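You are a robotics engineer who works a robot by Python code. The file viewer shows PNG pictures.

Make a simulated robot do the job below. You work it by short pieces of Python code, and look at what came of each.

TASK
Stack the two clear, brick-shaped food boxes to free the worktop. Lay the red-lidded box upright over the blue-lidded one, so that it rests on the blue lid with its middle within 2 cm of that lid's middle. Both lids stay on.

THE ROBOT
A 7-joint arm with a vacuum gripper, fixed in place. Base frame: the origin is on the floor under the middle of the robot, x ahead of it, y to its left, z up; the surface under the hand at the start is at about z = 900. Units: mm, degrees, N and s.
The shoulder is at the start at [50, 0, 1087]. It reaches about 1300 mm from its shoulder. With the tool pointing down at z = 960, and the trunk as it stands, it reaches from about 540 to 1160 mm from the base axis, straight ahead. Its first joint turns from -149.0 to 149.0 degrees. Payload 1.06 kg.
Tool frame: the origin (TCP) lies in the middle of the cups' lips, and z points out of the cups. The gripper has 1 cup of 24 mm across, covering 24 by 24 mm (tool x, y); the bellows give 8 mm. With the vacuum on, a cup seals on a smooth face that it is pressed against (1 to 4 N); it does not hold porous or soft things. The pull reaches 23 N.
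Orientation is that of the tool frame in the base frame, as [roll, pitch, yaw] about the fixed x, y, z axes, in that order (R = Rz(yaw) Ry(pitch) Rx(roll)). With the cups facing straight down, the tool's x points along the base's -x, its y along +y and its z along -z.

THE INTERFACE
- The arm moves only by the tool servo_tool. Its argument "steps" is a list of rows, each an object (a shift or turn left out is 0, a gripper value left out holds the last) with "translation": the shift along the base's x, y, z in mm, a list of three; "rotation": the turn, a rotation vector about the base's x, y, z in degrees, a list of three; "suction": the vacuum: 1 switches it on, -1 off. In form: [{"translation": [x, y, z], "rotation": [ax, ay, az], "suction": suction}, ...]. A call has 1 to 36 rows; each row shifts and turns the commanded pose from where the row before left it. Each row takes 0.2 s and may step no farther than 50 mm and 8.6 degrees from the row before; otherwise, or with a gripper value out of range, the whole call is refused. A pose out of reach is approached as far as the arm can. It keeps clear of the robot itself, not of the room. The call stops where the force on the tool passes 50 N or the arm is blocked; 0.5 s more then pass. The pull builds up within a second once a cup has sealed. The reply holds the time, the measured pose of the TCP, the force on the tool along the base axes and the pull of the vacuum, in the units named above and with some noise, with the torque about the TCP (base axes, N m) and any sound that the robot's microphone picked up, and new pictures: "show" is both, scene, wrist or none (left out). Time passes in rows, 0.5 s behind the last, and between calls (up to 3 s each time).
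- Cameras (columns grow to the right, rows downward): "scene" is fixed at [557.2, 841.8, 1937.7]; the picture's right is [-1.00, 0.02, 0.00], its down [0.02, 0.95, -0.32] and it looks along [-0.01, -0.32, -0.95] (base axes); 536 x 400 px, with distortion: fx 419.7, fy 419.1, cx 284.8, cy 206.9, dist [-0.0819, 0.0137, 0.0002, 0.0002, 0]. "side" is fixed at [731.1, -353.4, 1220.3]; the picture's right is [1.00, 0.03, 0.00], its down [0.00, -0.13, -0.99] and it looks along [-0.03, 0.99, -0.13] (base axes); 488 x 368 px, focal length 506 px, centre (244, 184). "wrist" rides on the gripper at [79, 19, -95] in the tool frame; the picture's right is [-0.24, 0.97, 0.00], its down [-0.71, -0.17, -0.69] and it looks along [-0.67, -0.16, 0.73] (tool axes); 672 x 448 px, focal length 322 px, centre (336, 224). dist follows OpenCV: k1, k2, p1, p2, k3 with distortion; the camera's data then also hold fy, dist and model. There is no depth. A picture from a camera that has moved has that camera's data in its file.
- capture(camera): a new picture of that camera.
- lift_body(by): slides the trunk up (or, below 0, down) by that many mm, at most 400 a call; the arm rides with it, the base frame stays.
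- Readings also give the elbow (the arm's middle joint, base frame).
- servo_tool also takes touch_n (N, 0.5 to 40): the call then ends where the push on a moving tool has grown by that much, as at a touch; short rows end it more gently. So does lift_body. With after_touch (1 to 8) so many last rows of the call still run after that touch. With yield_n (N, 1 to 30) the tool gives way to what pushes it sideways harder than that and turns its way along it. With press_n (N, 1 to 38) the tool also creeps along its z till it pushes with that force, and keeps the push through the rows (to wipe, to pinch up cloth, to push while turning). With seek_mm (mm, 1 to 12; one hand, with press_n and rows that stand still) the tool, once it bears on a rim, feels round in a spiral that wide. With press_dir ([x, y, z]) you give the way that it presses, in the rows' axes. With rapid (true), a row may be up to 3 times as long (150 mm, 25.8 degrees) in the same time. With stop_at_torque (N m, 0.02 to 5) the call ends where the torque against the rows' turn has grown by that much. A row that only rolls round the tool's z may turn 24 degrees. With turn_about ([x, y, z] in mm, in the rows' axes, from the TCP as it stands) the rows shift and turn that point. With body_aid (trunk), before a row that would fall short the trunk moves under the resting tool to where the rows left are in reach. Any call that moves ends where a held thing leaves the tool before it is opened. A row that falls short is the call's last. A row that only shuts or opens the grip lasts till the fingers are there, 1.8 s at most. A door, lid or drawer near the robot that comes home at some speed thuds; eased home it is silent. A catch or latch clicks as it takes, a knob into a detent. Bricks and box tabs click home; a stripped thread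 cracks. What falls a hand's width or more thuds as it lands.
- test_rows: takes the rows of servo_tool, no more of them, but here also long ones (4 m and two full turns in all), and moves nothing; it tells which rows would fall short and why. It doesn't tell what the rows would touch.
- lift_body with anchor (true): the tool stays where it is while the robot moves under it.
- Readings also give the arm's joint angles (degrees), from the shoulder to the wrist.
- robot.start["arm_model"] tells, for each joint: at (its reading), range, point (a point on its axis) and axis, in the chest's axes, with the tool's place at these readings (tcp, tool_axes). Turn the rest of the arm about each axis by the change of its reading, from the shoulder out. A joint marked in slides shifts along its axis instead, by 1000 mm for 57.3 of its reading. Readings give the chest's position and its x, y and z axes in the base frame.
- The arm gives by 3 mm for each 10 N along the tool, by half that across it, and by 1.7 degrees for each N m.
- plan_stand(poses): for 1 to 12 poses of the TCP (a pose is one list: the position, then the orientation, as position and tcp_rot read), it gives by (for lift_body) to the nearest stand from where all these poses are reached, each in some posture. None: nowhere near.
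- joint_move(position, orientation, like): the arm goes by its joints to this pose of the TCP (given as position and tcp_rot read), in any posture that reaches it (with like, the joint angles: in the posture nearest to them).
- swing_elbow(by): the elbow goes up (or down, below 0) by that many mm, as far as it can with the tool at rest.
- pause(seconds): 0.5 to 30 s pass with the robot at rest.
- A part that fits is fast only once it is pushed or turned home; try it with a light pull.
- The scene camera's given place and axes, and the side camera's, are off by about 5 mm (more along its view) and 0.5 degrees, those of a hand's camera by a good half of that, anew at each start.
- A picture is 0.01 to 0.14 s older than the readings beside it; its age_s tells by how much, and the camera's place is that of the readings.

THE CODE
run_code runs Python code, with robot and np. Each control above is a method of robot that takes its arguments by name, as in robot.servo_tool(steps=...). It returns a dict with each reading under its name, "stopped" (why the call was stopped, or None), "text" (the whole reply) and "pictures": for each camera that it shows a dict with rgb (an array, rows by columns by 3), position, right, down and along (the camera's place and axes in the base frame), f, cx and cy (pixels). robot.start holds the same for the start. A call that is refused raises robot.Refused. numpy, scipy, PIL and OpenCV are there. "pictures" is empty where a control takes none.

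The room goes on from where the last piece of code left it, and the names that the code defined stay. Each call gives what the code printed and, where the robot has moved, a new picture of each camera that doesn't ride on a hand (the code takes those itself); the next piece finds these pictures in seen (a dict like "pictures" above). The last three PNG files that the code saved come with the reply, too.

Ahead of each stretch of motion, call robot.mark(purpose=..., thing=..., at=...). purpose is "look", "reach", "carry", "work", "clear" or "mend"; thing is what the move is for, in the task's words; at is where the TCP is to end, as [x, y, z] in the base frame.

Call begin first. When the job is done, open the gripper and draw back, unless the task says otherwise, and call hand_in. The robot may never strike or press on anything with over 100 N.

Request:
begin()

```text
The code runs in /workdir/runs/start0.
t: 0.0
position: [906.1, 247.4, 1207.2]
tcp_rot: [-179.9, 0.0, 179.9]
force: [-0.8, -0.2, 0.0]
moment: [0.0, -0.01, 0.01]
pull: 0.0
joint angles: [-16.1, 109.4, 14.5, 12.1, 0.0, -109.4, 16.1]
elbow: [815.5, 221.2, 1368.5]
trunk travel left (down, up): [-582.0, 128.0]
chest position: [-0.8, -0.3, 1087.4]
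chest axes: [[1.0, 0.0, 0.0], [0.0, 1.0, -0.0001], [0.0, 0.0001, 1.0]]
at 0 s; pictures: scene, side
```

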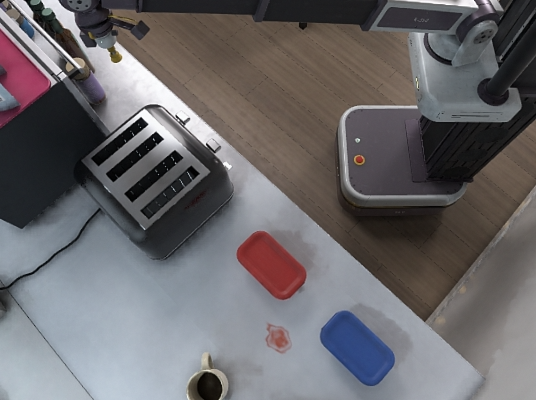

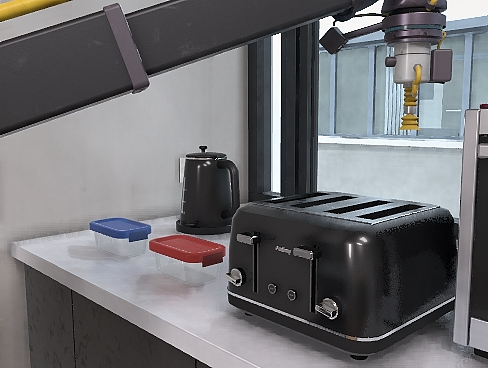

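```python
from PIL import Image
import cv2
print(robot.start.keys())
print(robot.start['arm_model'])
P={}
for c in ['scene','side','wrist']:
    r=robot.capture(camera=c)
    p=r['pictures'][c]; P[c]=p
    print(c,{k:v for k,v in p.items() if k!='rgb'})
def crop(p,box,s,name):
    im=Image.fromarray(p['rgb'] if isinstance(p,dict) else p).crop(box)
    im=im.resize((im.width*s,im.height*s),Image.BICUBIC); im.save(name)
crop(P['scene'],(220,215,420,400),5,'a.png')
crop(P['side'],(70,195,250,305),6,'b.png')
crop(P['wrist'],(0,0,672,448),2,'c.png')
```

```text
dict_keys(['stopped', 'text', 't', 'position', 'tcp_rot', 'force', 'moment', 'pull', 'joint angles', 'elbow', 'trunk travel left (down, up)', 'chest position', 'chest axes', 'pictures', 'arm_model'])
{'at': [-16.14, 109.4, 14.5, 12.13, 0.0, -109.39, 16.14], 'range': [[-147.0, 147.0], [38.0, 138.0], [0.0, 18.0], [0.0, 18.0], [-164.0, 164.0], [-115.0, 115.0], [-172.0, 172.0]], 'point': [[50.0, -0.1, -129.9], [50.0, -0.1, 0.1], [605.4, 160.7, 203.7], [815.3, 221.4, 280.7], [815.3, 221.4, 280.7], [905.9, 247.6, 313.9], [905.9, 247.6, 248.9]], 'axis': [[0.0, 0.0001, -1.0], [0.278, -0.9606, -0.0001], [0.906, 0.2622, 0.3322], [0.906, 0.2622, 0.3322], [0.906, 0.2622, 0.3322], [0.278, -0.9606, -0.0001], [0.0001, 0.0001, -1.0]], 'slides': [False, False, True, True, False, False, False], 'tcp': [905.9, 247.6, 120.9], 'tool_axes': [[-1.0, 0.0, -0.0001], [0.0, 1.0, 0.0001], [0.0001, 0.0001, -1.0]]}
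scene {'position': array([ 557.2,  841.8, 1937.7]), 'right': array([-0.9999,  0.0168,  0.    ]), 'down': array([ 0.0159,  0.9463, -0.3229]), 'along': array([-0.0054, -0.3228, -0.9464]), 'f': 419.7, 'cx': 284.8, 'cy': 206.9, 'fy': 419.1, 'dist': array([-0.0819,  0.0137,  0.0002,  0.0002,  0.    ]), 'model': 'radial', 'age_s': 0.08}
side {'position': array([ 731.1, -353.4, 1220.3]), 'right': array([0.9995, 0.0321, 0.    ]), 'down': array([ 0.0041, -0.129 , -0.9916]), 'along': array([-0.0318,  0.9911, -0.1291]), 'f': 505.5, 'cx': 244.0, 'cy': 184.0, 'age_s': 0.101}
wrist {'position': array([ 826.9,  267.1, 1302.7]), 'right': array([2.347e-01, 9.720e-01, 2.000e-04]), 'down': array([ 0.7081, -0.1711,  0.6851]), 'along': array([ 0.666 , -0.1607, -0.7284]), 'f': 321.9, 'cx': 336.0, 'cy': 224.0, 'age_s': 0.033}
at 0 s; pictures: a.png, b.png, c.png
```

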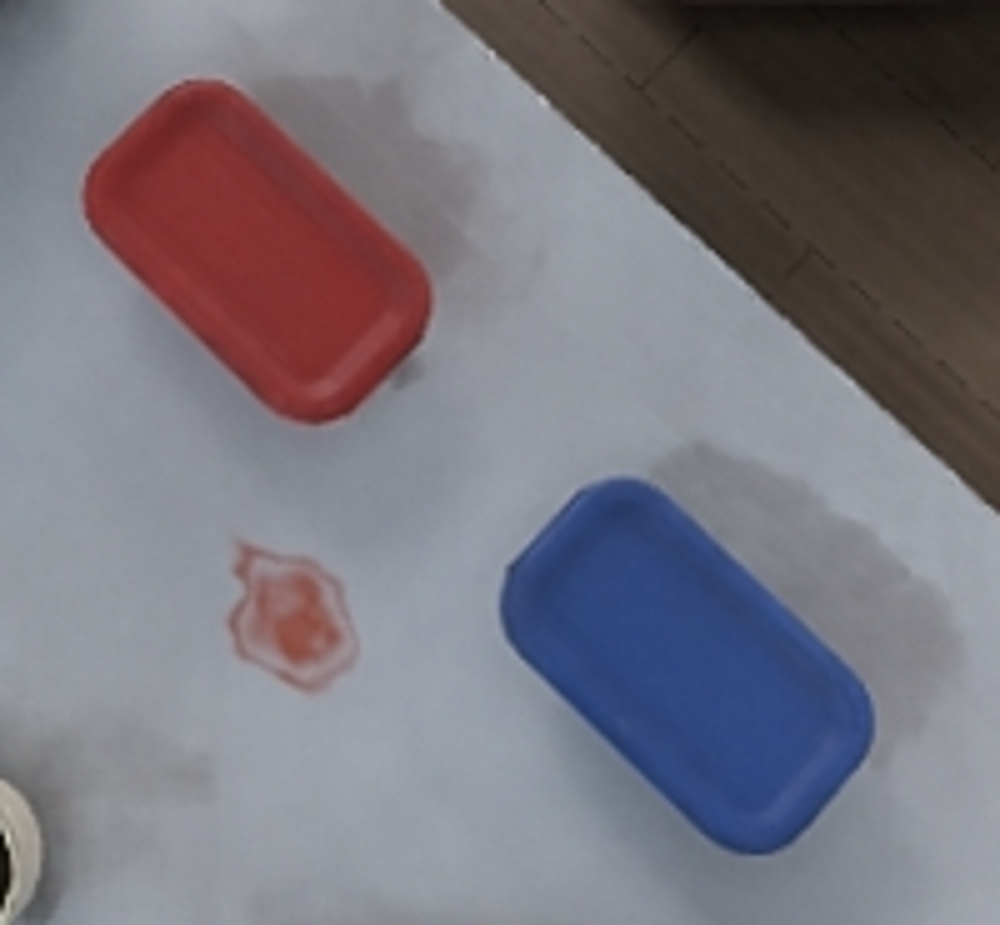

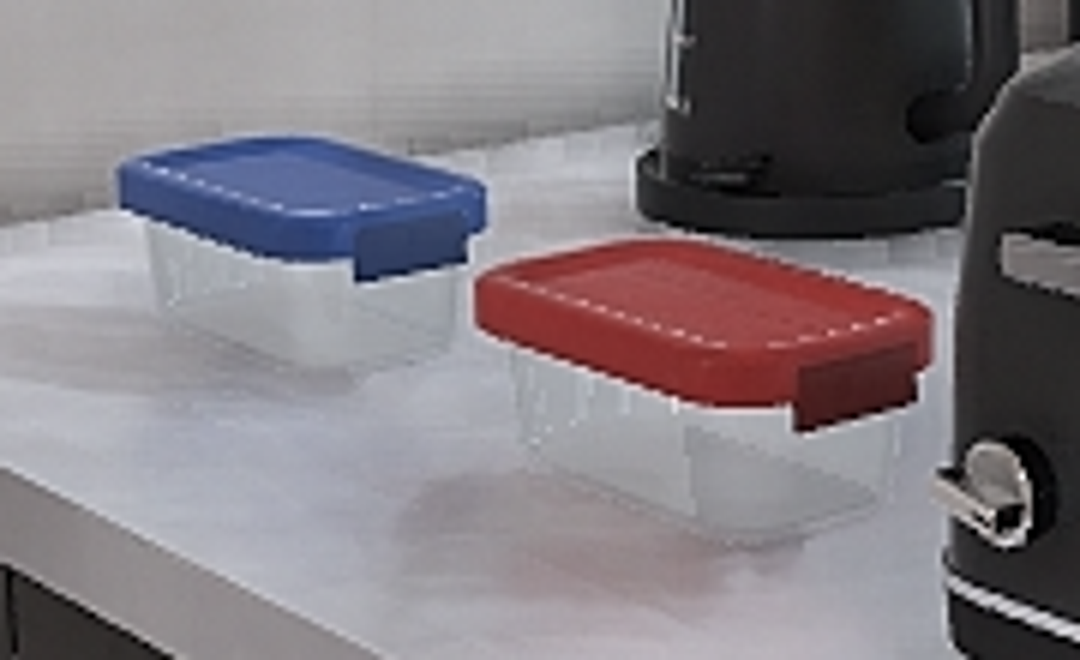

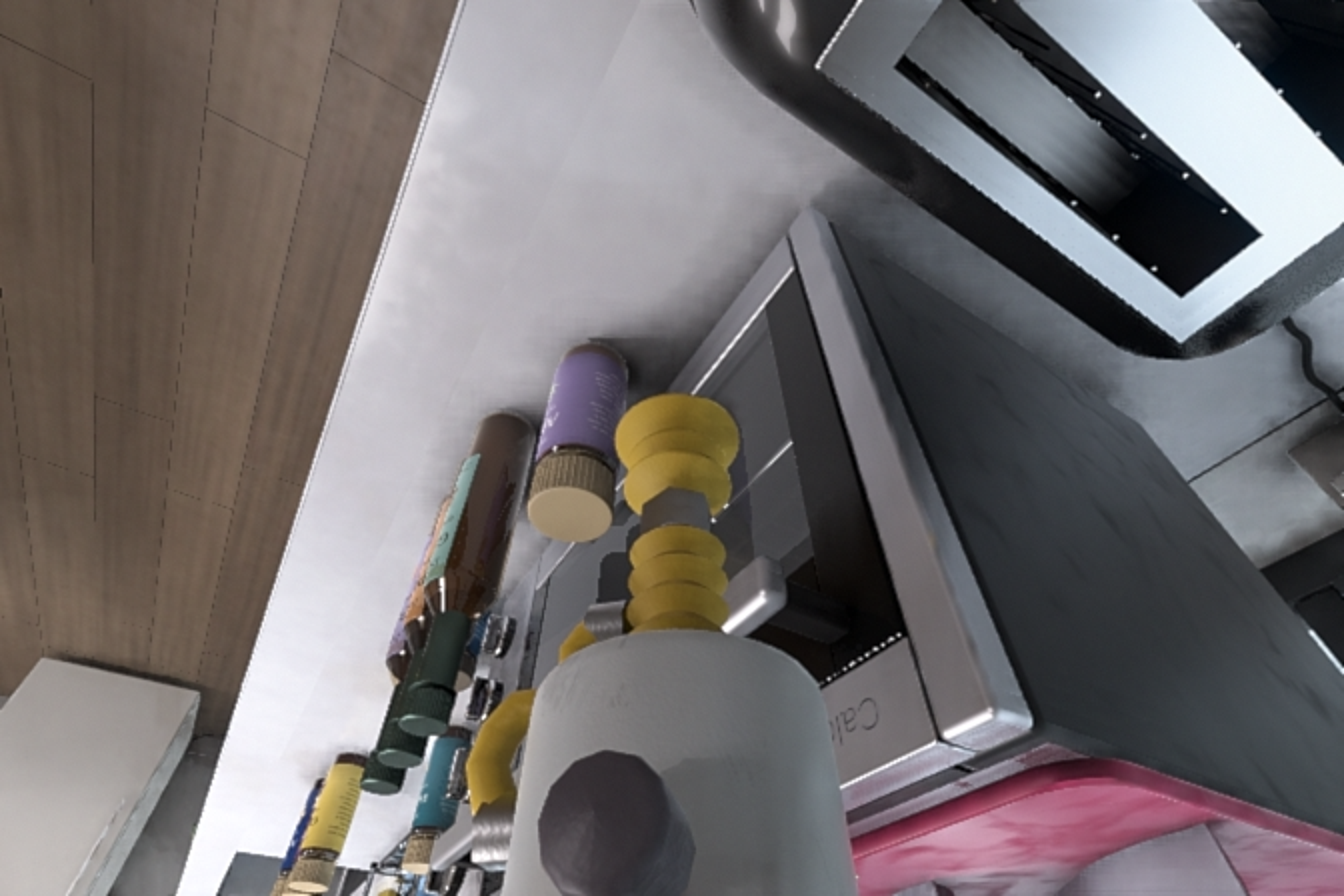

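```python
from scipy.optimize import least_squares
from scipy.spatial.transform import Rotation as Rot
def proj(p,X):
    X=np.atleast_2d(X)-p['position']
    x=X@p['right']/(X@p['along']); y=X@p['down']/(X@p['along'])
    if 'dist' in p:
        k1,k2,p1,p2,k3=p['dist']; r2=x*x+y*y; g=1+k1*r2+k2*r2**2+k3*r2**3
        x,y=x*g+2*p1*x*y+p2*(r2+2*x*x), y*g+p1*(r2+2*y*y)+2*p2*x*y
    return np.c_[p['cx']+p['f']*x, p['cy']+p.get('fy',p['f'])*y]
def ray(p,uv):
    uv=np.atleast_2d(np.array(uv,float))
    K=np.array([[p['f'],0,p['cx']],[0,p.get('fy',p['f']),p['cy']],[0,0,1]])
    n=cv2.undistortPoints(uv.reshape(-1,1,2),K,np.array(p.get('dist',np.zeros(5)))).reshape(-1,2)
    return n[:,:1]*p['right']+n[:,1:]*p['down']+p['along']
def onz(p,uv,z):
    d=ray(p,uv); return p['position']+d*((z-p['position'][2])/d[:,2:])
def tri(obs):
    A=np.zeros((3,3));b=np.zeros(3)
    for p,uv in obs:
        d=ray(p,uv)[0]; d/=np.linalg.norm(d); M=np.eye(3)-np.outer(d,d); A+=M; b+=M@p['position']
    return np.linalg.solve(A,b)
def avg(c,n=6):
    ps=[robot.capture(camera=c)['pictures'][c] for _ in range(n)]
    p=dict(ps[-1]); p['rgb']=np.mean([q['rgb'] for q in ps],0).round().astype(np.uint8); return p
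for c in ['scene','side']: P[c]=avg(c)
def mask(p,col,s=4):
    im=cv2.resize(p['rgb'],None,fx=s,fy=s,interpolation=cv2.INTER_CUBIC).astype(float)
    R,G,B=im[...,0],im[...,1],im[...,2]
    v=(R-(G+B)/2) if col=='red' else (B-(R+G)/2)
    return v
def contour(p,col,seed,thr,s=4):
    m=(mask(p,col,s)>thr).astype(np.uint8)
    n,l=cv2.connectedComponents(m); m=(l==l[int(seed[1]*s),int(seed[0]*s)]).astype(np.uint8)
    c=max(cv2.findContours(m,cv2.RETR_EXTERNAL,cv2.CHAIN_APPROX_NONE)[0],key=len).reshape(-1,2)
    return (c+0.5)/s
C={}
C['red','scene']=contour(P['scene'],'red',(271,264),42)
C['blue','scene']=contour(P['scene'],'blue',(357,348),46)
C['red','side']=contour(P['side'],'red',(187,252),45)
C['blue','side']=contour(P['side'],'blue',(118,234),42)
print(tri([(P['scene'],(271.6,265.2)),(P['side'],(70+705/6,195+295/6))]))
print(tri([(P['scene'],(357.6,348.2)),(P['side'],(70+303/6,195+175/6))]))
for col in ['red','blue']:
  for z in [960,970,980]:
    w=onz(P['scene'],C[col,'scene'],z)
    print(col,z,cv2.minAreaRect(w[:,:2].astype(np.float32)))
crop(P['scene'],(0,0,536,400),3,'a.png')
crop(P['side'],(0,0,488,368),3,'b.png')
crop(P['side'],(80,205,240,300),8,'c.png')
```

```text
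[583.9825887  653.65120493 964.34416295]
[393.75658192 844.02467149 964.25975939]
red 960 ((585.680419921875, 651.5250244140625), (98.2120132446289, 170.14898681640625), 45.08114242553711)
red 970 ((585.38916015625, 653.4712524414062), (97.20745086669922, 168.40866088867188), 45.081050872802734)
red 980 ((585.0978393554688, 655.4172973632812), (96.20291137695312, 166.66835021972656), 45.081092834472656)
blue 960 ((395.89508056640625, 843.0428466796875), (97.09232330322266, 168.23878479003906), 44.543888092041016)
blue 970 ((397.5449523925781, 843.0300903320312), (96.09923553466797, 166.5179901123047), 44.5438232421875)
blue 980 ((399.19482421875, 843.0173950195312), (95.106201171875, 164.79713439941406), 44.543766021728516)
at 0 s; pictures: a.png, b.png, c.png
```

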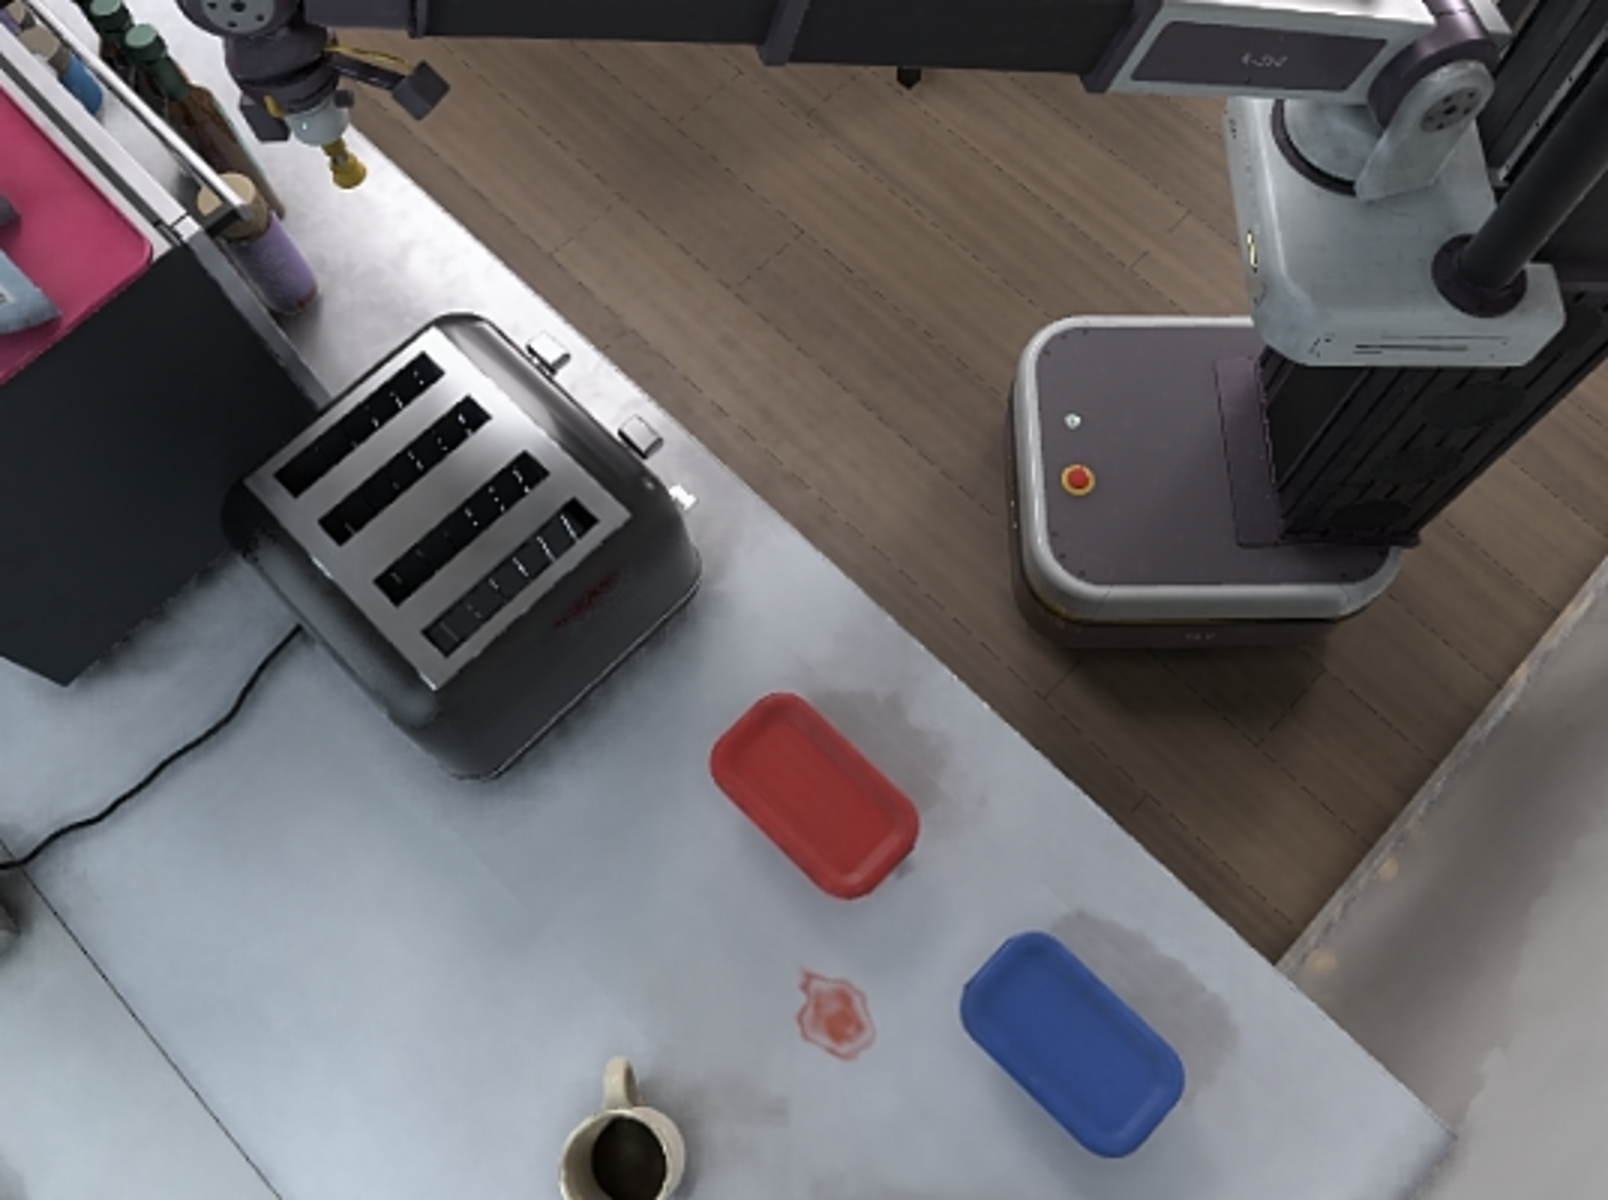

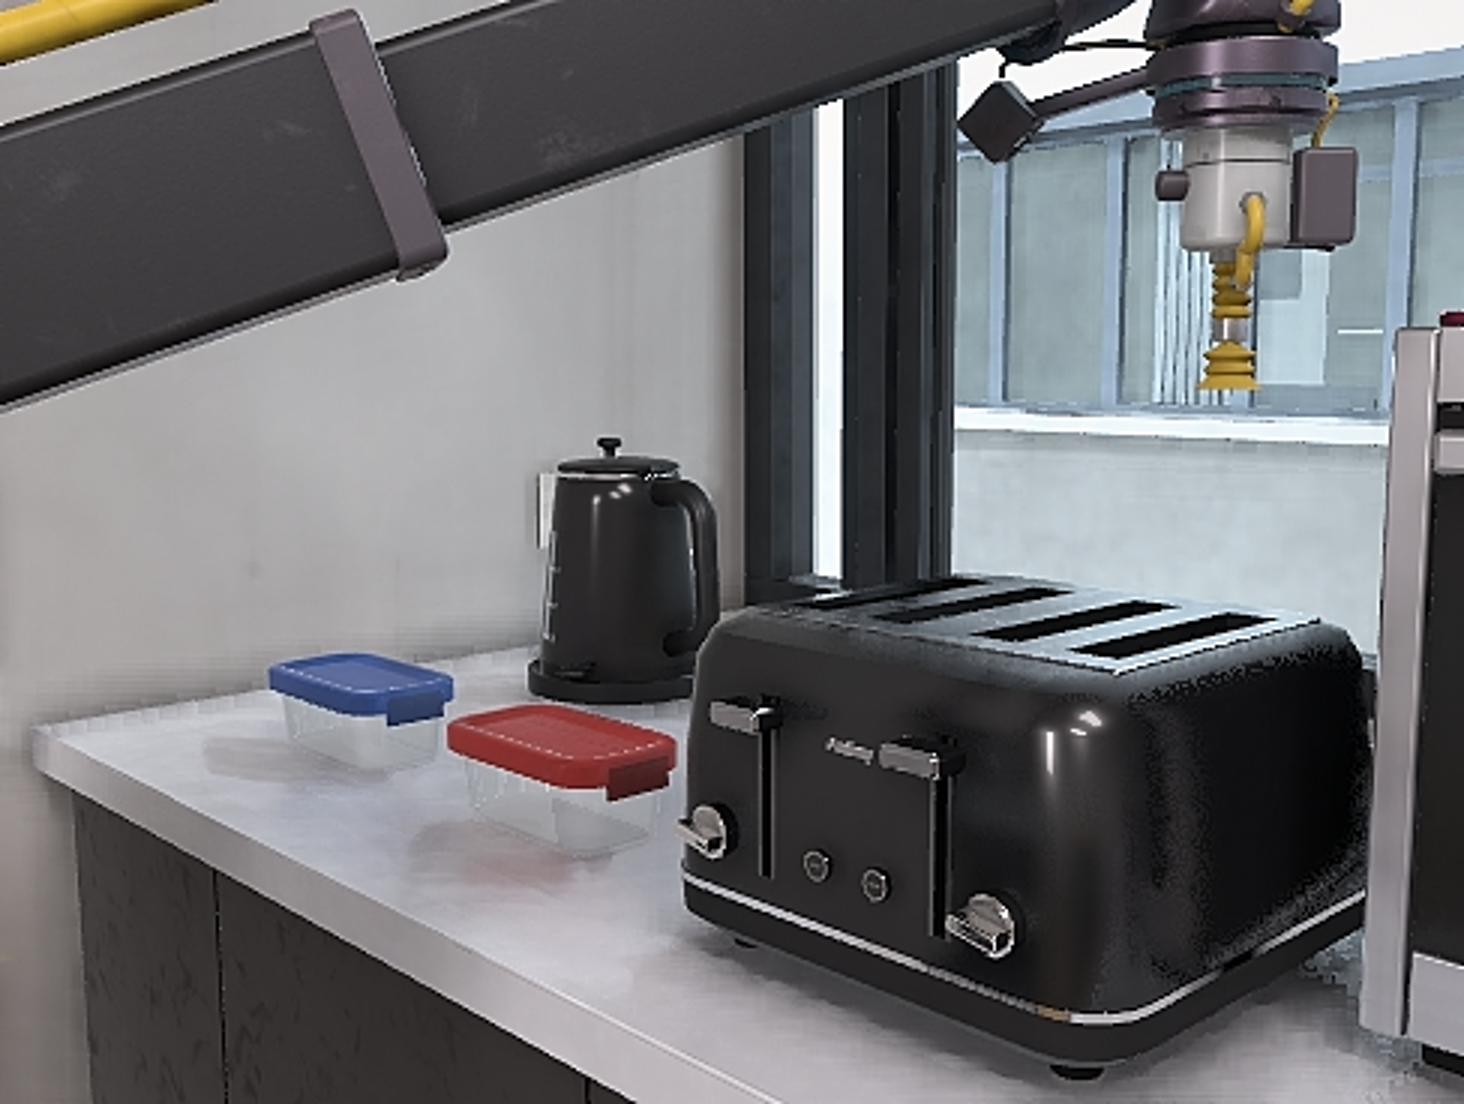

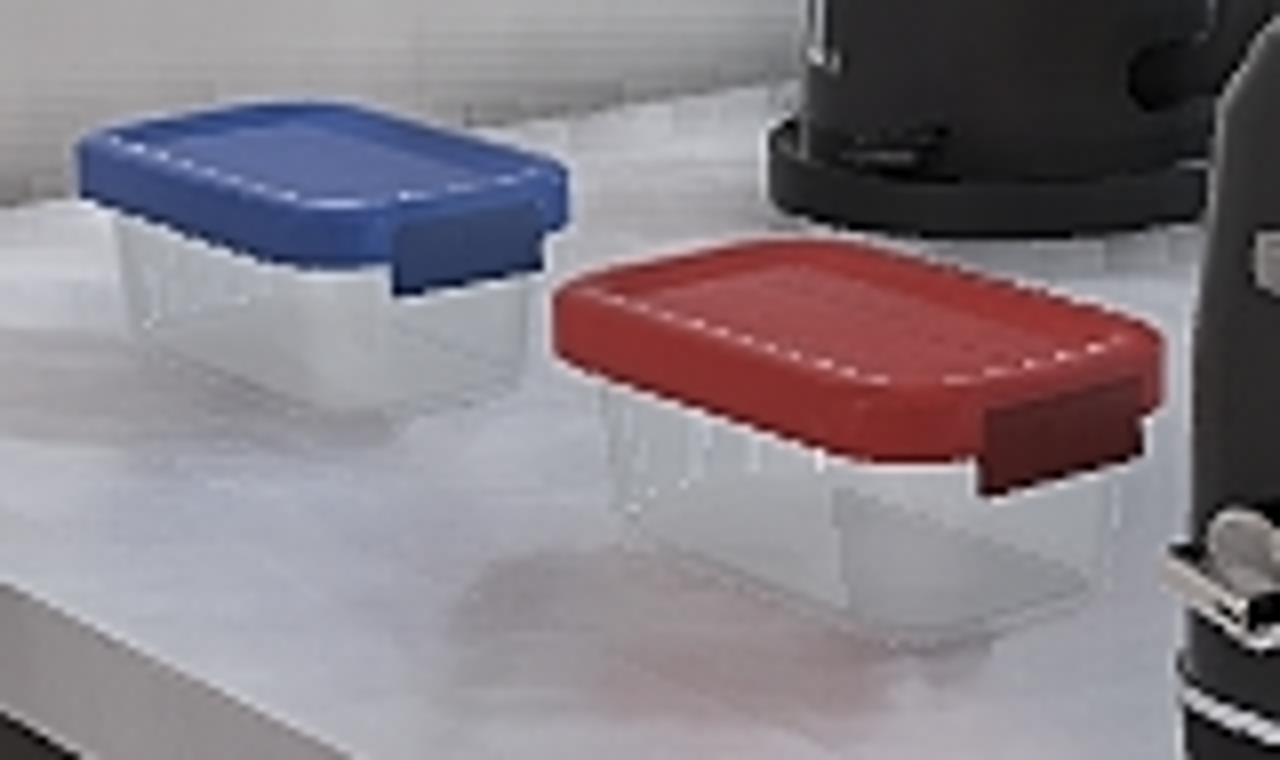

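```python
tcp=np.array(robot.start['position'])
print('tcp side',proj(P['side'],tcp)*3,'scene',proj(P['scene'],tcp)*3)
print('toaster corner',tri([(P['scene'],(434/3,325/3)),(P['side'],(1118/3,673/3)),(P['wrist'],(817/2,66/2))]))
print('toaster corner',tri([(P['scene'],(243/3,481/3)),(P['side'],(1321/3,620/3)),(P['wrist'],(1182/2,342/2))]))
print(onz(P['scene'],[(631/3,516/3),(436/3,690/3)],1085))
print(onz(P['scene'],[(700/3,580/3),(485/3,780/3)],925))
print('wall',onz(P['scene'],[(1278/3,965/3),(1455/3,1135/3)],900))
def cur(r): return np.array(r['position'],float), Rot.from_euler('xyz',r['tcp_rot'],degrees=True)
def bez(pts,n,ease=True):
    pts=np.array(pts,float); from math import comb
    t=np.linspace(0,1,600); k=len(pts)-1
    B=sum(comb(k,i)*((1-t)**(k-i)*t**i)[:,None]*pts[i] for i in range(k+1))
    s=np.r_[0,np.cumsum(np.linalg.norm(np.diff(B,axis=0),axis=1))]
    u=np.linspace(0,1,n+1); u=(1-np.cos(np.pi*u))/2 if ease else u
    return np.c_[[np.interp(u*s[-1],s,B[:,j]) for j in range(3)]].T,u
def mkrows(W,u,rv=(0,0,0)):
    return [{'translation':(W[i+1]-W[i]).tolist(),'rotation':(np.array(rv)*(u[i+1]-u[i])).tolist()} for i in range(len(W)-1)]
W,u=bez([tcp,[700,480,1215],[585,653,1200],[585,653,1040]],20)
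print(W.round())
rows=mkrows(W,u,(0,0,58.5))
print(robot.test_rows(steps=rows)['text'])
print(robot.test_rows(steps=rows+[{'translation':[0,0,-85]},{'translation':[0,0,110]},{'translation':[-189,190,0]},{'translation':[0,0,-50]}])['text'])
```

```text
tcp side [[1229.82276782  388.46102213]] scene [[353.87473181 173.54104072]]
toaster corner [ 880.97048226  297.92868191 1083.98202674]
toaster corner [1014.10035424  431.30210986 1085.34611476]
[[ 716.03988001  466.32282468 1085.        ]
 [ 849.81134153  597.92933642 1085.        ]]
[[683.65839978 457.0963616  925.        ]
 [857.11823116 629.67778191 925.        ]]
wall [[214.19132858 787.7351885  900.        ]
 [ 86.48386498 923.3980878  900.        ]]
[[ 906.  247. 1207.]
 [ 904.  250. 1207.]
 [ 896.  258. 1208.]
 [ 884.  272. 1208.]
 [ 868.  290. 1208.]
 [ 848.  314. 1209.]
 [ 825.  341. 1209.]
 [ 799.  372. 1208.]
 [ 772.  405. 1207.]
 [ 743.  441. 1204.]
 [ 714.  478. 1200.]
 [ 686.  514. 1193.]
 [ 659.  550. 1182.]
 [ 635.  583. 1167.]
 [ 615.  611. 1147.]
 [ 600.  632. 1122.]
 [ 591.  644. 1096.]
 [ 587.  650. 1072.]
 [ 585.  652. 1055.]
 [ 585.  653. 1044.]
 [ 585.  653. 1040.]]
every row is in reach
every row is in reach
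at 0 s; pictures: scene, side
```

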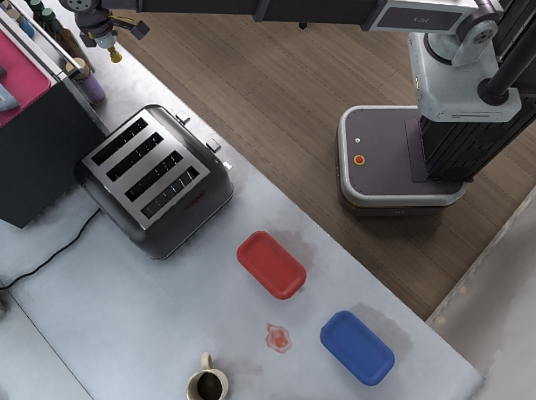

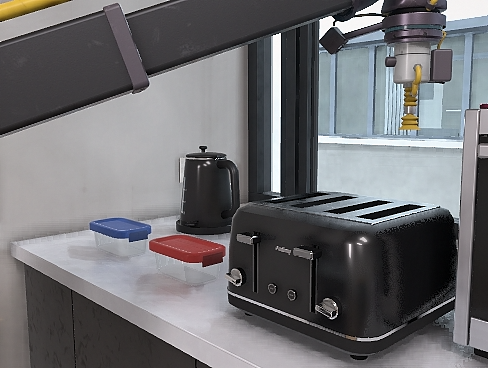

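```python
robot.mark(purpose='reach',thing='red-lidded box',at=[585,653,960])
r=robot.servo_tool(steps=rows,show='wrist'); print(r['text'])
cmd=W[-1].copy()
W1=r['pictures']['wrist']
crop(W1,(0,0,672,448),2,'c.png')
```

```text
t: 4.5
position: [586.0, 652.9, 1040.8]
tcp_rot: [-179.9, 0.2, -121.4]
force: [-0.4, -0.2, -0.1]
moment: [-0.02, -0.01, -0.01]
pull: 0.1
joint angles: [-50.7, 99.9, 11.8, 9.8, 0.0, -99.6, -7.9]
elbow: [524.2, 576.7, 1213.6]
joints allow a turn about the tool's z of: [180.0, -160.0]
trunk travel left (down, up): [-582.0, 128.0]
chest position: [-0.8, -0.3, 1087.4]
chest axes: [[1.0, 0.0, 0.0], [0.0, 1.0, -0.0001], [0.0, 0.0001, 1.0]]
at 4 s; pictures: scene, side, c.png
```

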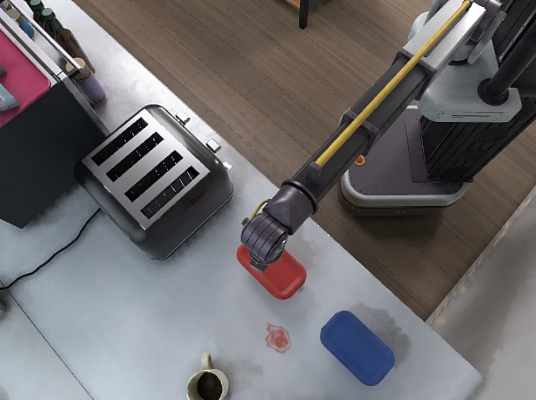

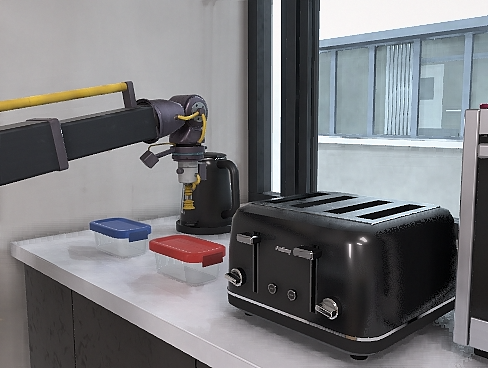

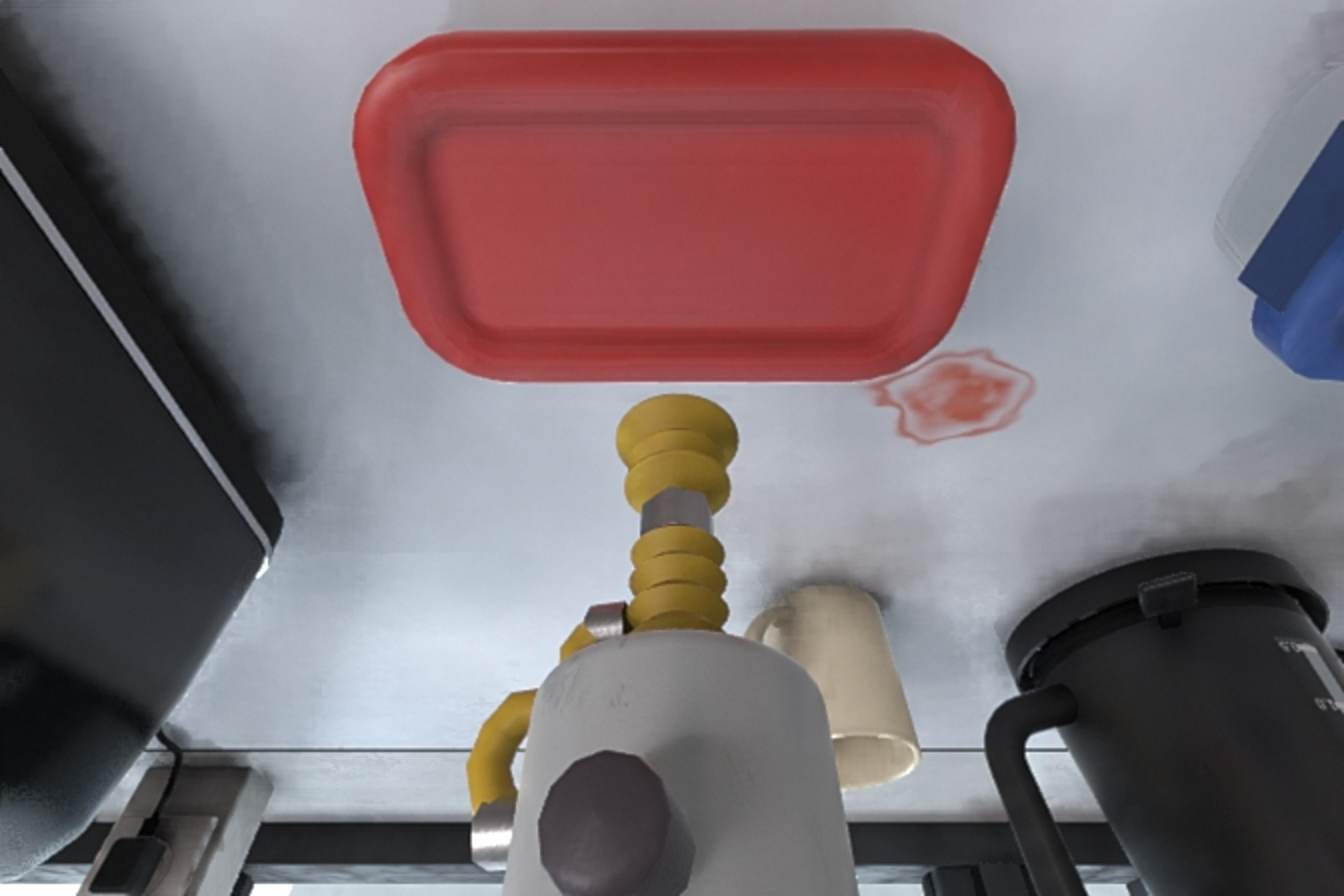

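```python
c=contour(W1,'red',(340,110),45)
c=c[~((c[:,0]>430)&(c[:,1]>170))]
for z in [955,960,965,970]:
    w=onz(W1,c,z); print(z,cv2.minAreaRect(w[:,:2].astype(np.float32)))
print('tcp in wrist',proj(W1,r['position'])*2)
print('tcp side',(proj(seen['side'],r['position'])-[140,160])*8)
S1=avg('side')
crop(S1,(140,160,250,295),8,'b.png')
```

```text
955 ((586.7506713867188, 658.3857421875), (104.80024719238281, 178.26419067382812), 45.117191314697266)
960 ((585.12158203125, 656.638671875), (101.87940979003906, 173.29586791992188), 45.11720275878906)
965 ((583.4925537109375, 654.8915405273438), (98.95861053466797, 168.3275146484375), 45.117183685302734)
970 ((581.8634643554688, 653.1444091796875), (96.0377197265625, 163.359130859375), 45.117183685302734)
tcp in wrist [[670.96054754 419.5532559 ]]
tcp side [[387.31484205 379.71452316]]
at 4 s; pictures: b.png
```

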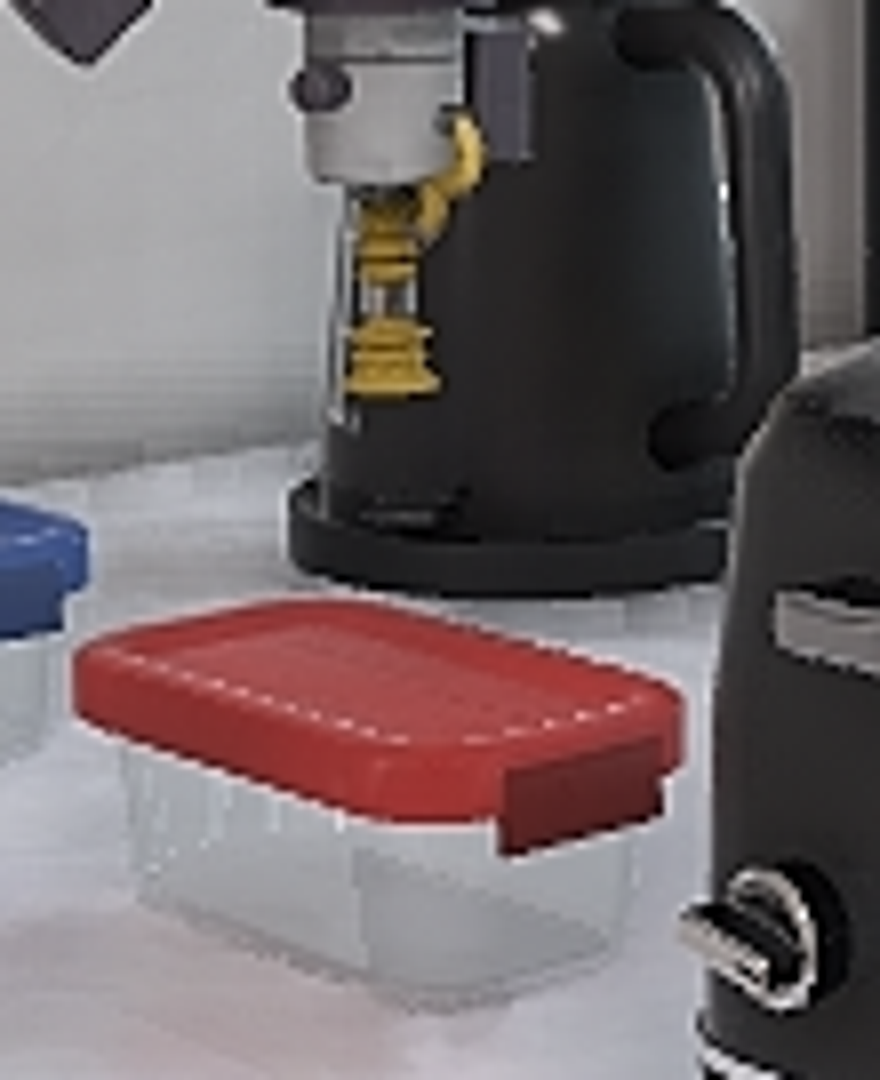

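```python
robot.mark(purpose='reach',thing='red-lidded box',at=[583,652,957])
p,_=cur(r)
W,u=bez([p,[582.7,652.3,1000],[582.7,652.3,974]],6)
r=robot.servo_tool(steps=mkrows(W,u)); print(r['position'],r['force'],r['stopped'])
r=robot.servo_tool(steps=[{'translation':[0,0,-2.5]}]*12+[{'suction':1}]+[{'translation':[0,0,0]}]*3,touch_n=2.0,after_touch=4,show='wrist'); print(r['text'])
W2=r['pictures']['wrist']; crop(W2,(0,0,672,448),2,'c.png')
```

```text
[581.9, 653.5, 974.1] [0.5, 0.2, 0.1] None
t: 9.3
position: [581.8, 653.1, 961.8]
tcp_rot: [-179.9, 0.2, -121.4]
force: [-0.8, -0.7, -0.7]
mean force: [0.28, -0.21, 0.82]
moment: [0.03, -0.01, -0.01]
pull: 22.7
joint angles: [-50.8, 94.6, 11.4, 9.4, 0.0, -94.4, -7.6]
elbow: [519.7, 576.8, 1145.7]
joints allow a turn about the tool's z of: [180.0, -160.0]
a touch in row 7; it went on from row 13
trunk travel left (down, up): [-582.0, 128.0]
chest position: [-0.8, -0.4, 1087.4]
chest axes: [[1.0, 0.0, 0.0], [0.0, 1.0, 0.0], [0.0, 0.0, 1.0]]
at 9 s; pictures: scene, side, c.png
```

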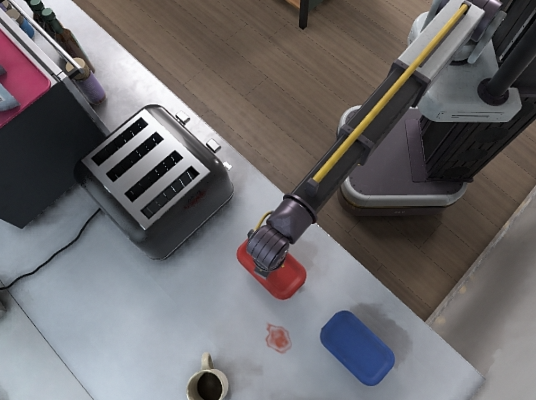

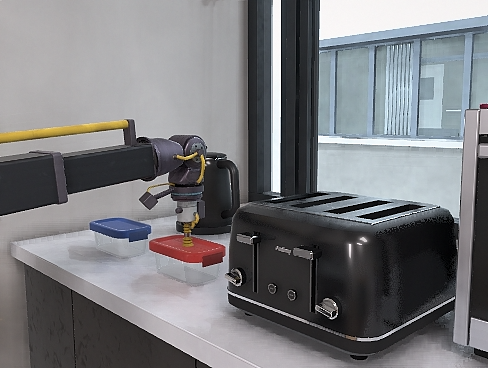

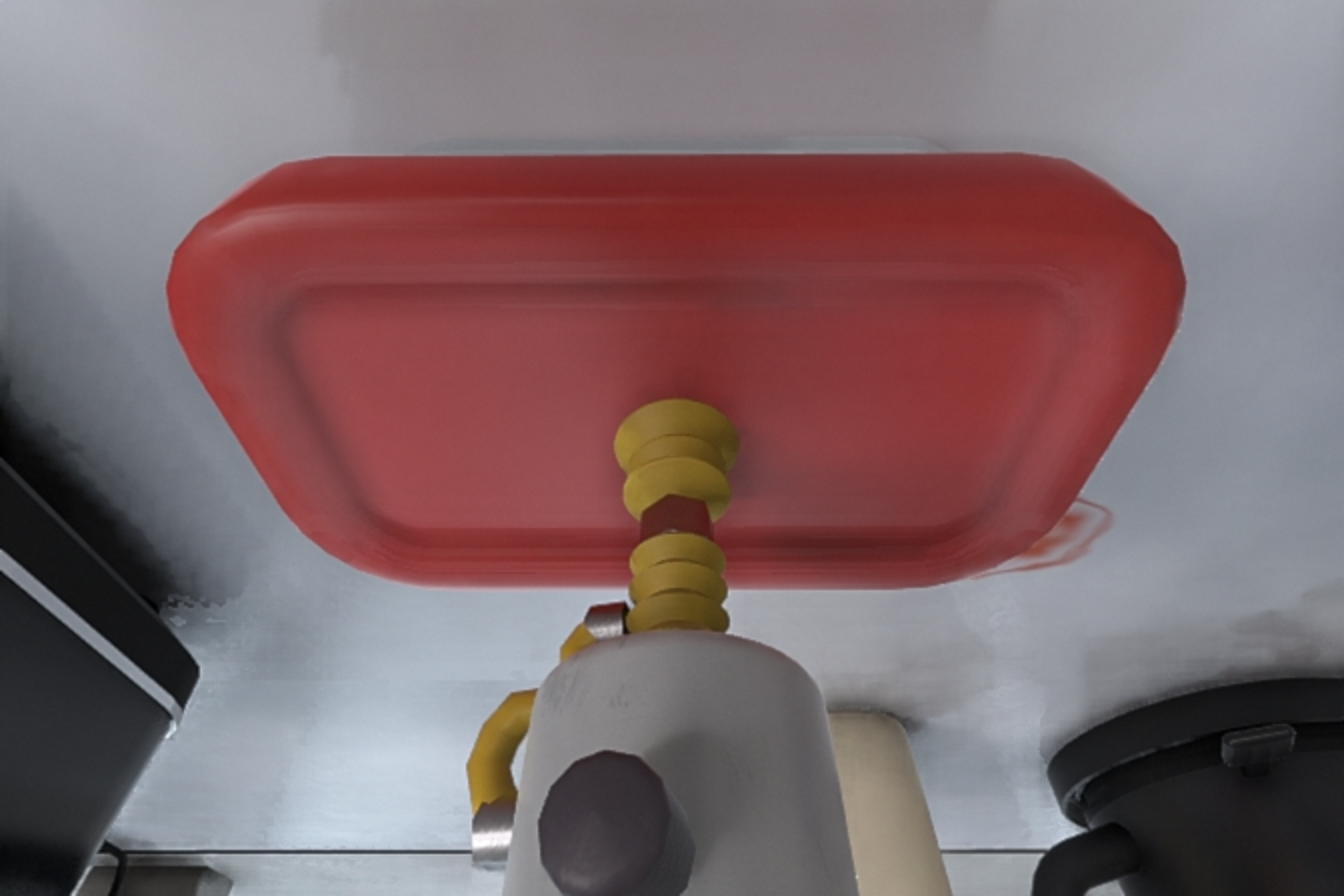

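```python
p,_=cur(r); pick=p.copy()
T=np.array([392.3,844.3,1050.])
W,u=bez([p,p+[0,0,95],p+[-15,15,135],[T[0]+25,T[1]-25,1100],T],18)
print(np.c_[np.linalg.norm(W[:,:2]-p[:2],axis=1),W[:,2]-p[2]].round())
rows=mkrows(W,u,(0,0,-0.5))
t=robot.test_rows(steps=rows)['text']; print(t)
d=np.linalg.norm(W[:,:2]-p[:2],axis=1)
assert 'every row' in t and (W[d>70,2]-p[2]).min()>85
robot.mark(purpose='carry',thing='red-lidded box onto the blue lid',at=[392,844,1025])
r=robot.servo_tool(steps=rows,show='wrist'); print(r['text'])
W3=r['pictures']['wrist']; crop(W3,(0,0,672,448),2,'c.png')
S3=avg('side'); crop(S3,(65,160,185,275),8,'b.png')
N3=avg('scene'); crop(N3,(290,280,430,400),7,'a.png')
```

```text
[[  0.   0.]
 [  0.   3.]
 [  0.  11.]
 [  1.  24.]
 [  3.  41.]
 [  9.  62.]
 [ 22.  83.]
 [ 44. 100.]
 [ 71. 111.]
 [101. 118.]
 [132. 121.]
 [161. 121.]
 [189. 119.]
 [214. 115.]
 [235. 109.]
 [251. 103.]
 [262.  96.]
 [268.  90.]
 [269.  88.]]
every row is in reach
t: 13.3
position: [392.6, 845.1, 1048.9]
tcp_rot: [179.7, 0.0, -122.0]
force: [0.3, -0.3, -0.5]
moment: [-0.04, -0.01, 0.02]
pull: 22.8
joint angles: [-67.8, 99.7, 13.7, 11.8, 0.3, -99.7, 9.9]
elbow: [358.1, 754.9, 1225.6]
joints allow a turn about the tool's z of: [160.0, -180.0]
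trunk travel left (down, up): [-582.0, 128.0]
chest position: [-0.8, -0.2, 1087.4]
chest axes: [[1.0, 0.0, 0.0], [0.0, 1.0, -0.0002], [0.0, 0.0002, 1.0]]
at 13 s; pictures: scene, side, c.png, b.png, a.png
```

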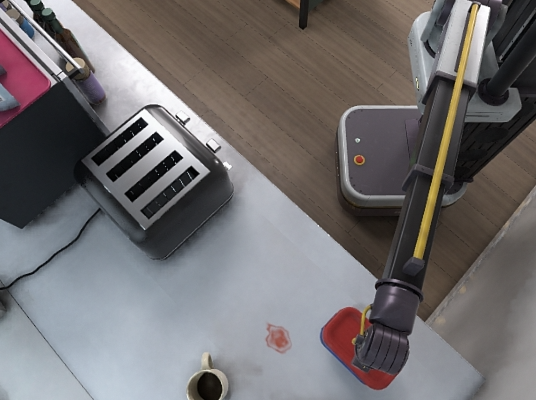

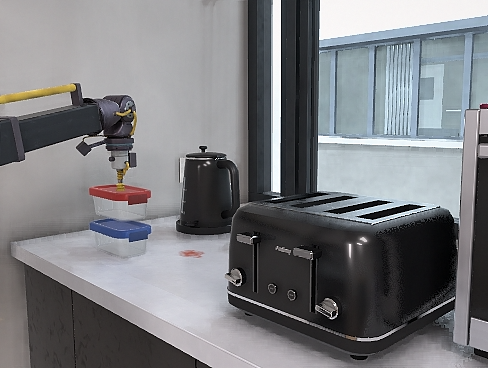

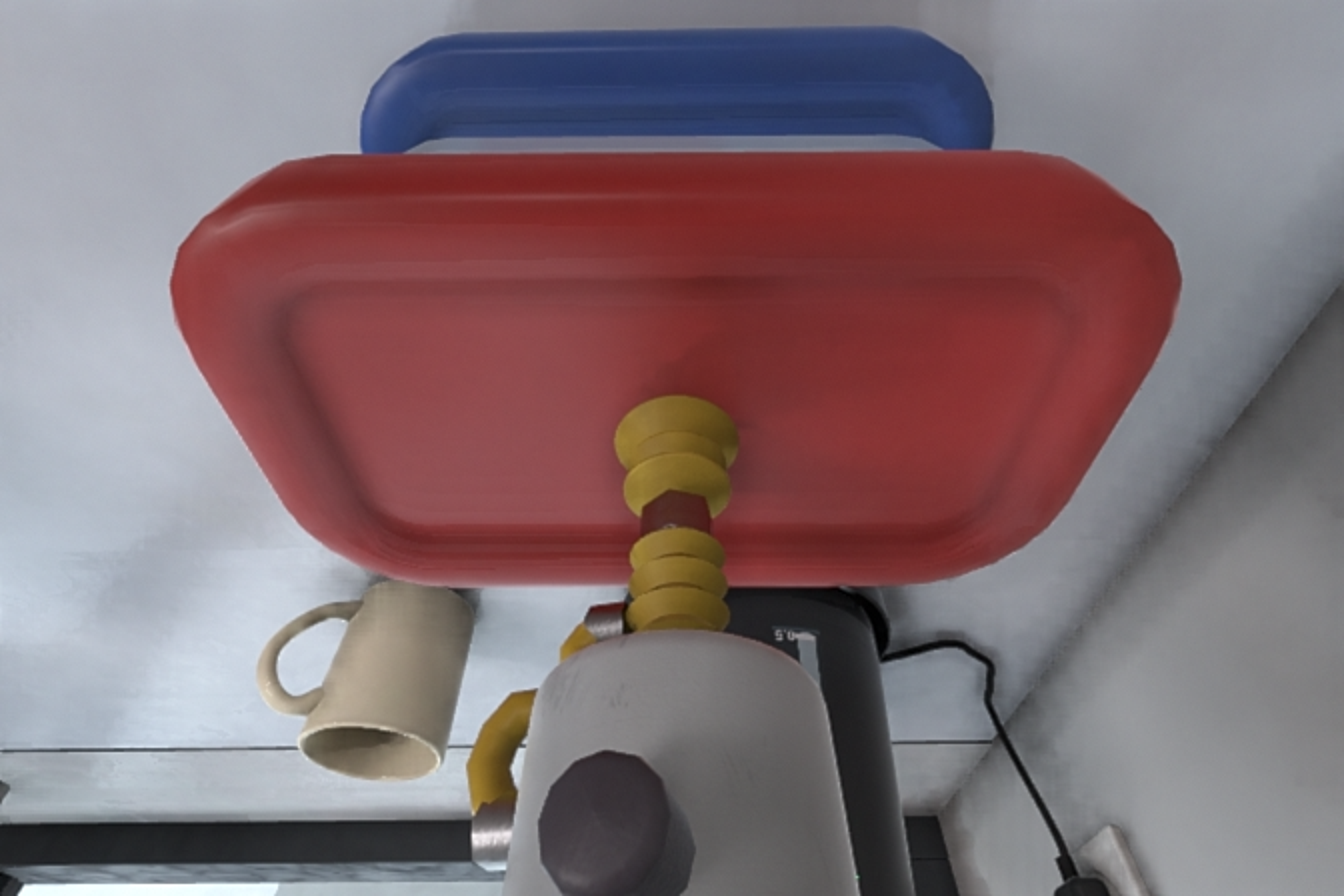

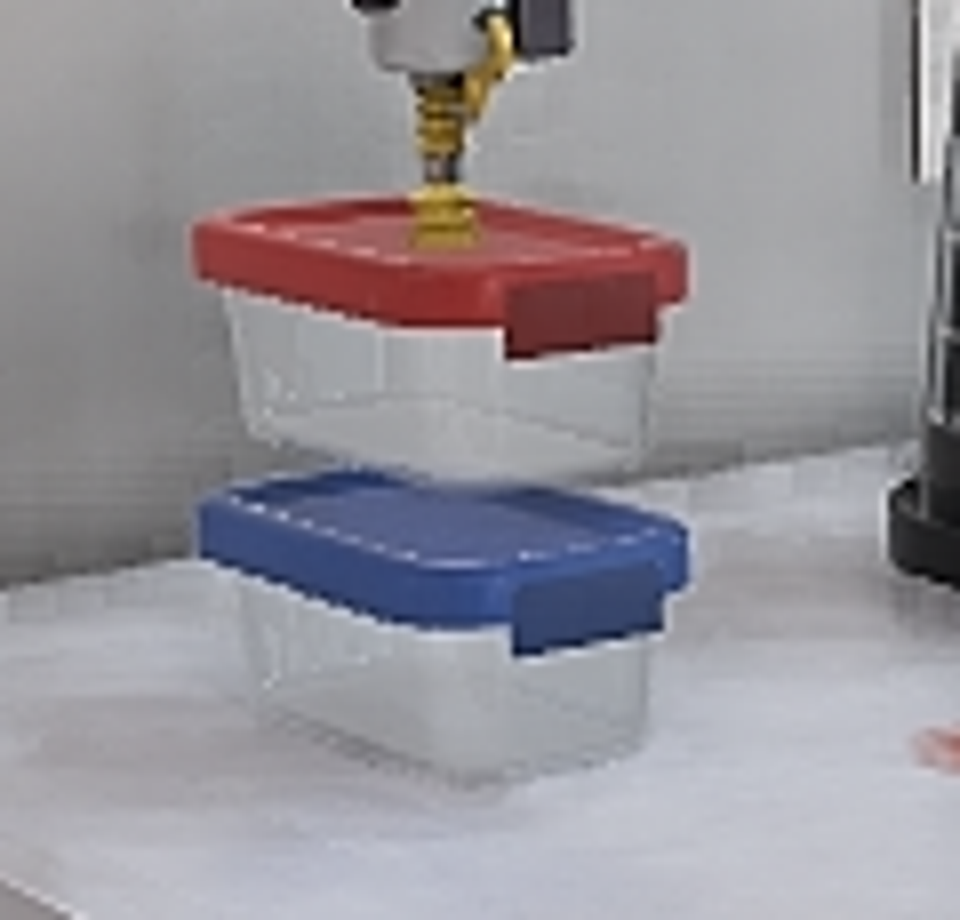

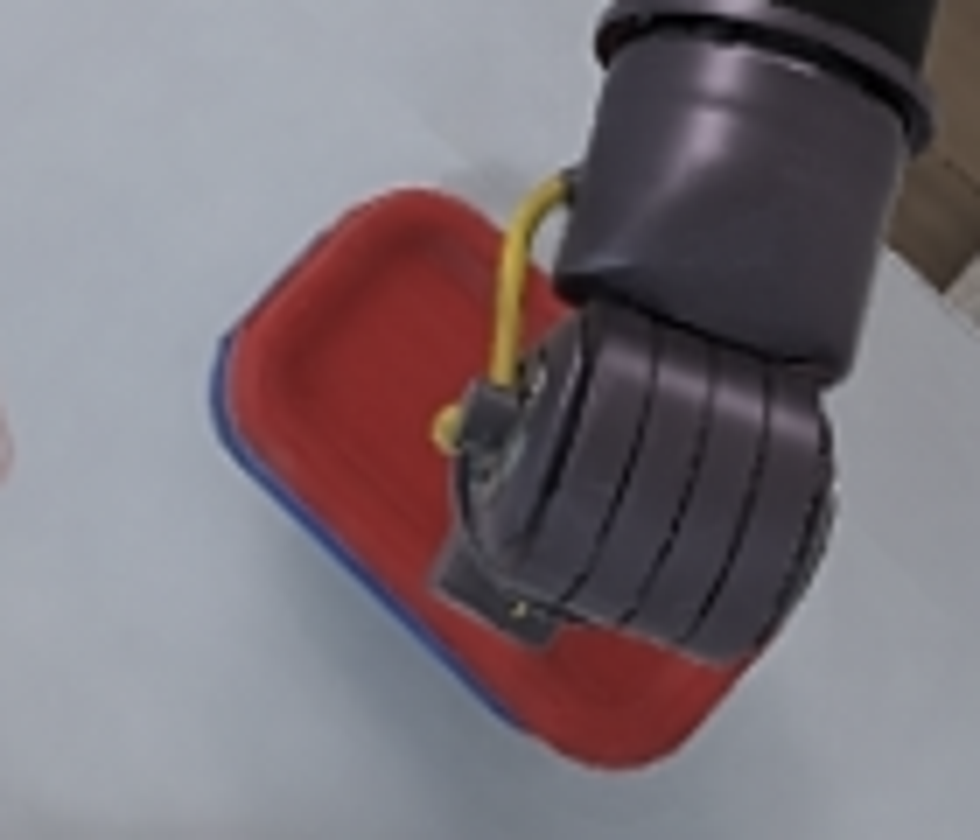

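```python
a=np.array([-1,1,0])/2**.5; b=np.array([1,1,0])/2**.5
def edges(Wp,col,seed,ymax):
    c=contour(Wp,col,seed,35); c=c[c[:,1]<ymax]
    w=onz(Wp,c,964); A=w@a
    n=c[(abs(c[:,0]-338)<100)&(c[:,1]<c[:,1].min()+8)]; wn=onz(Wp,n,950)
    k=np.polyfit(wn@a,wn@b,1)
    return (A.min()+A.max())/2, np.ptp(A), (wn@b).mean(), np.degrees(k[0])
e1=edges(W1,'red',(340,110),100); e2=edges(W2,'red',(250,170),200); e3=edges(W3,'blue',(340,40),100); e4=edges(W3,'red',(250,170),200)
print(e1,e2,e3,e4,sep='\n')
tgt=pick+(e3[0]-e1[0])*a+(e3[2]-e1[2])*b; print(tgt, r['position'])
```

```text
(np.float64(50.46134525912281), np.float64(169.43909130078427), np.float64(828.9909245252961), np.float64(-0.03313976142566423))
(np.float64(51.01714706030447), np.float64(172.15101389615052), np.float64(827.8237476766313), np.float64(-0.13766224143838643))
(np.float64(321.2982043355399), np.float64(168.25374804784246), np.float64(828.6129779792307), np.float64(-0.08578459702943445))
(np.float64(321.446324826887), np.float64(329.4470507836277), np.float64(858.8295470244091), np.float64(0.5559791886351366))
[390.02217179 844.34333108 961.8       ] [392.6, 845.1, 1048.9]
at 13 s; pictures: none, as the robot has not moved
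```

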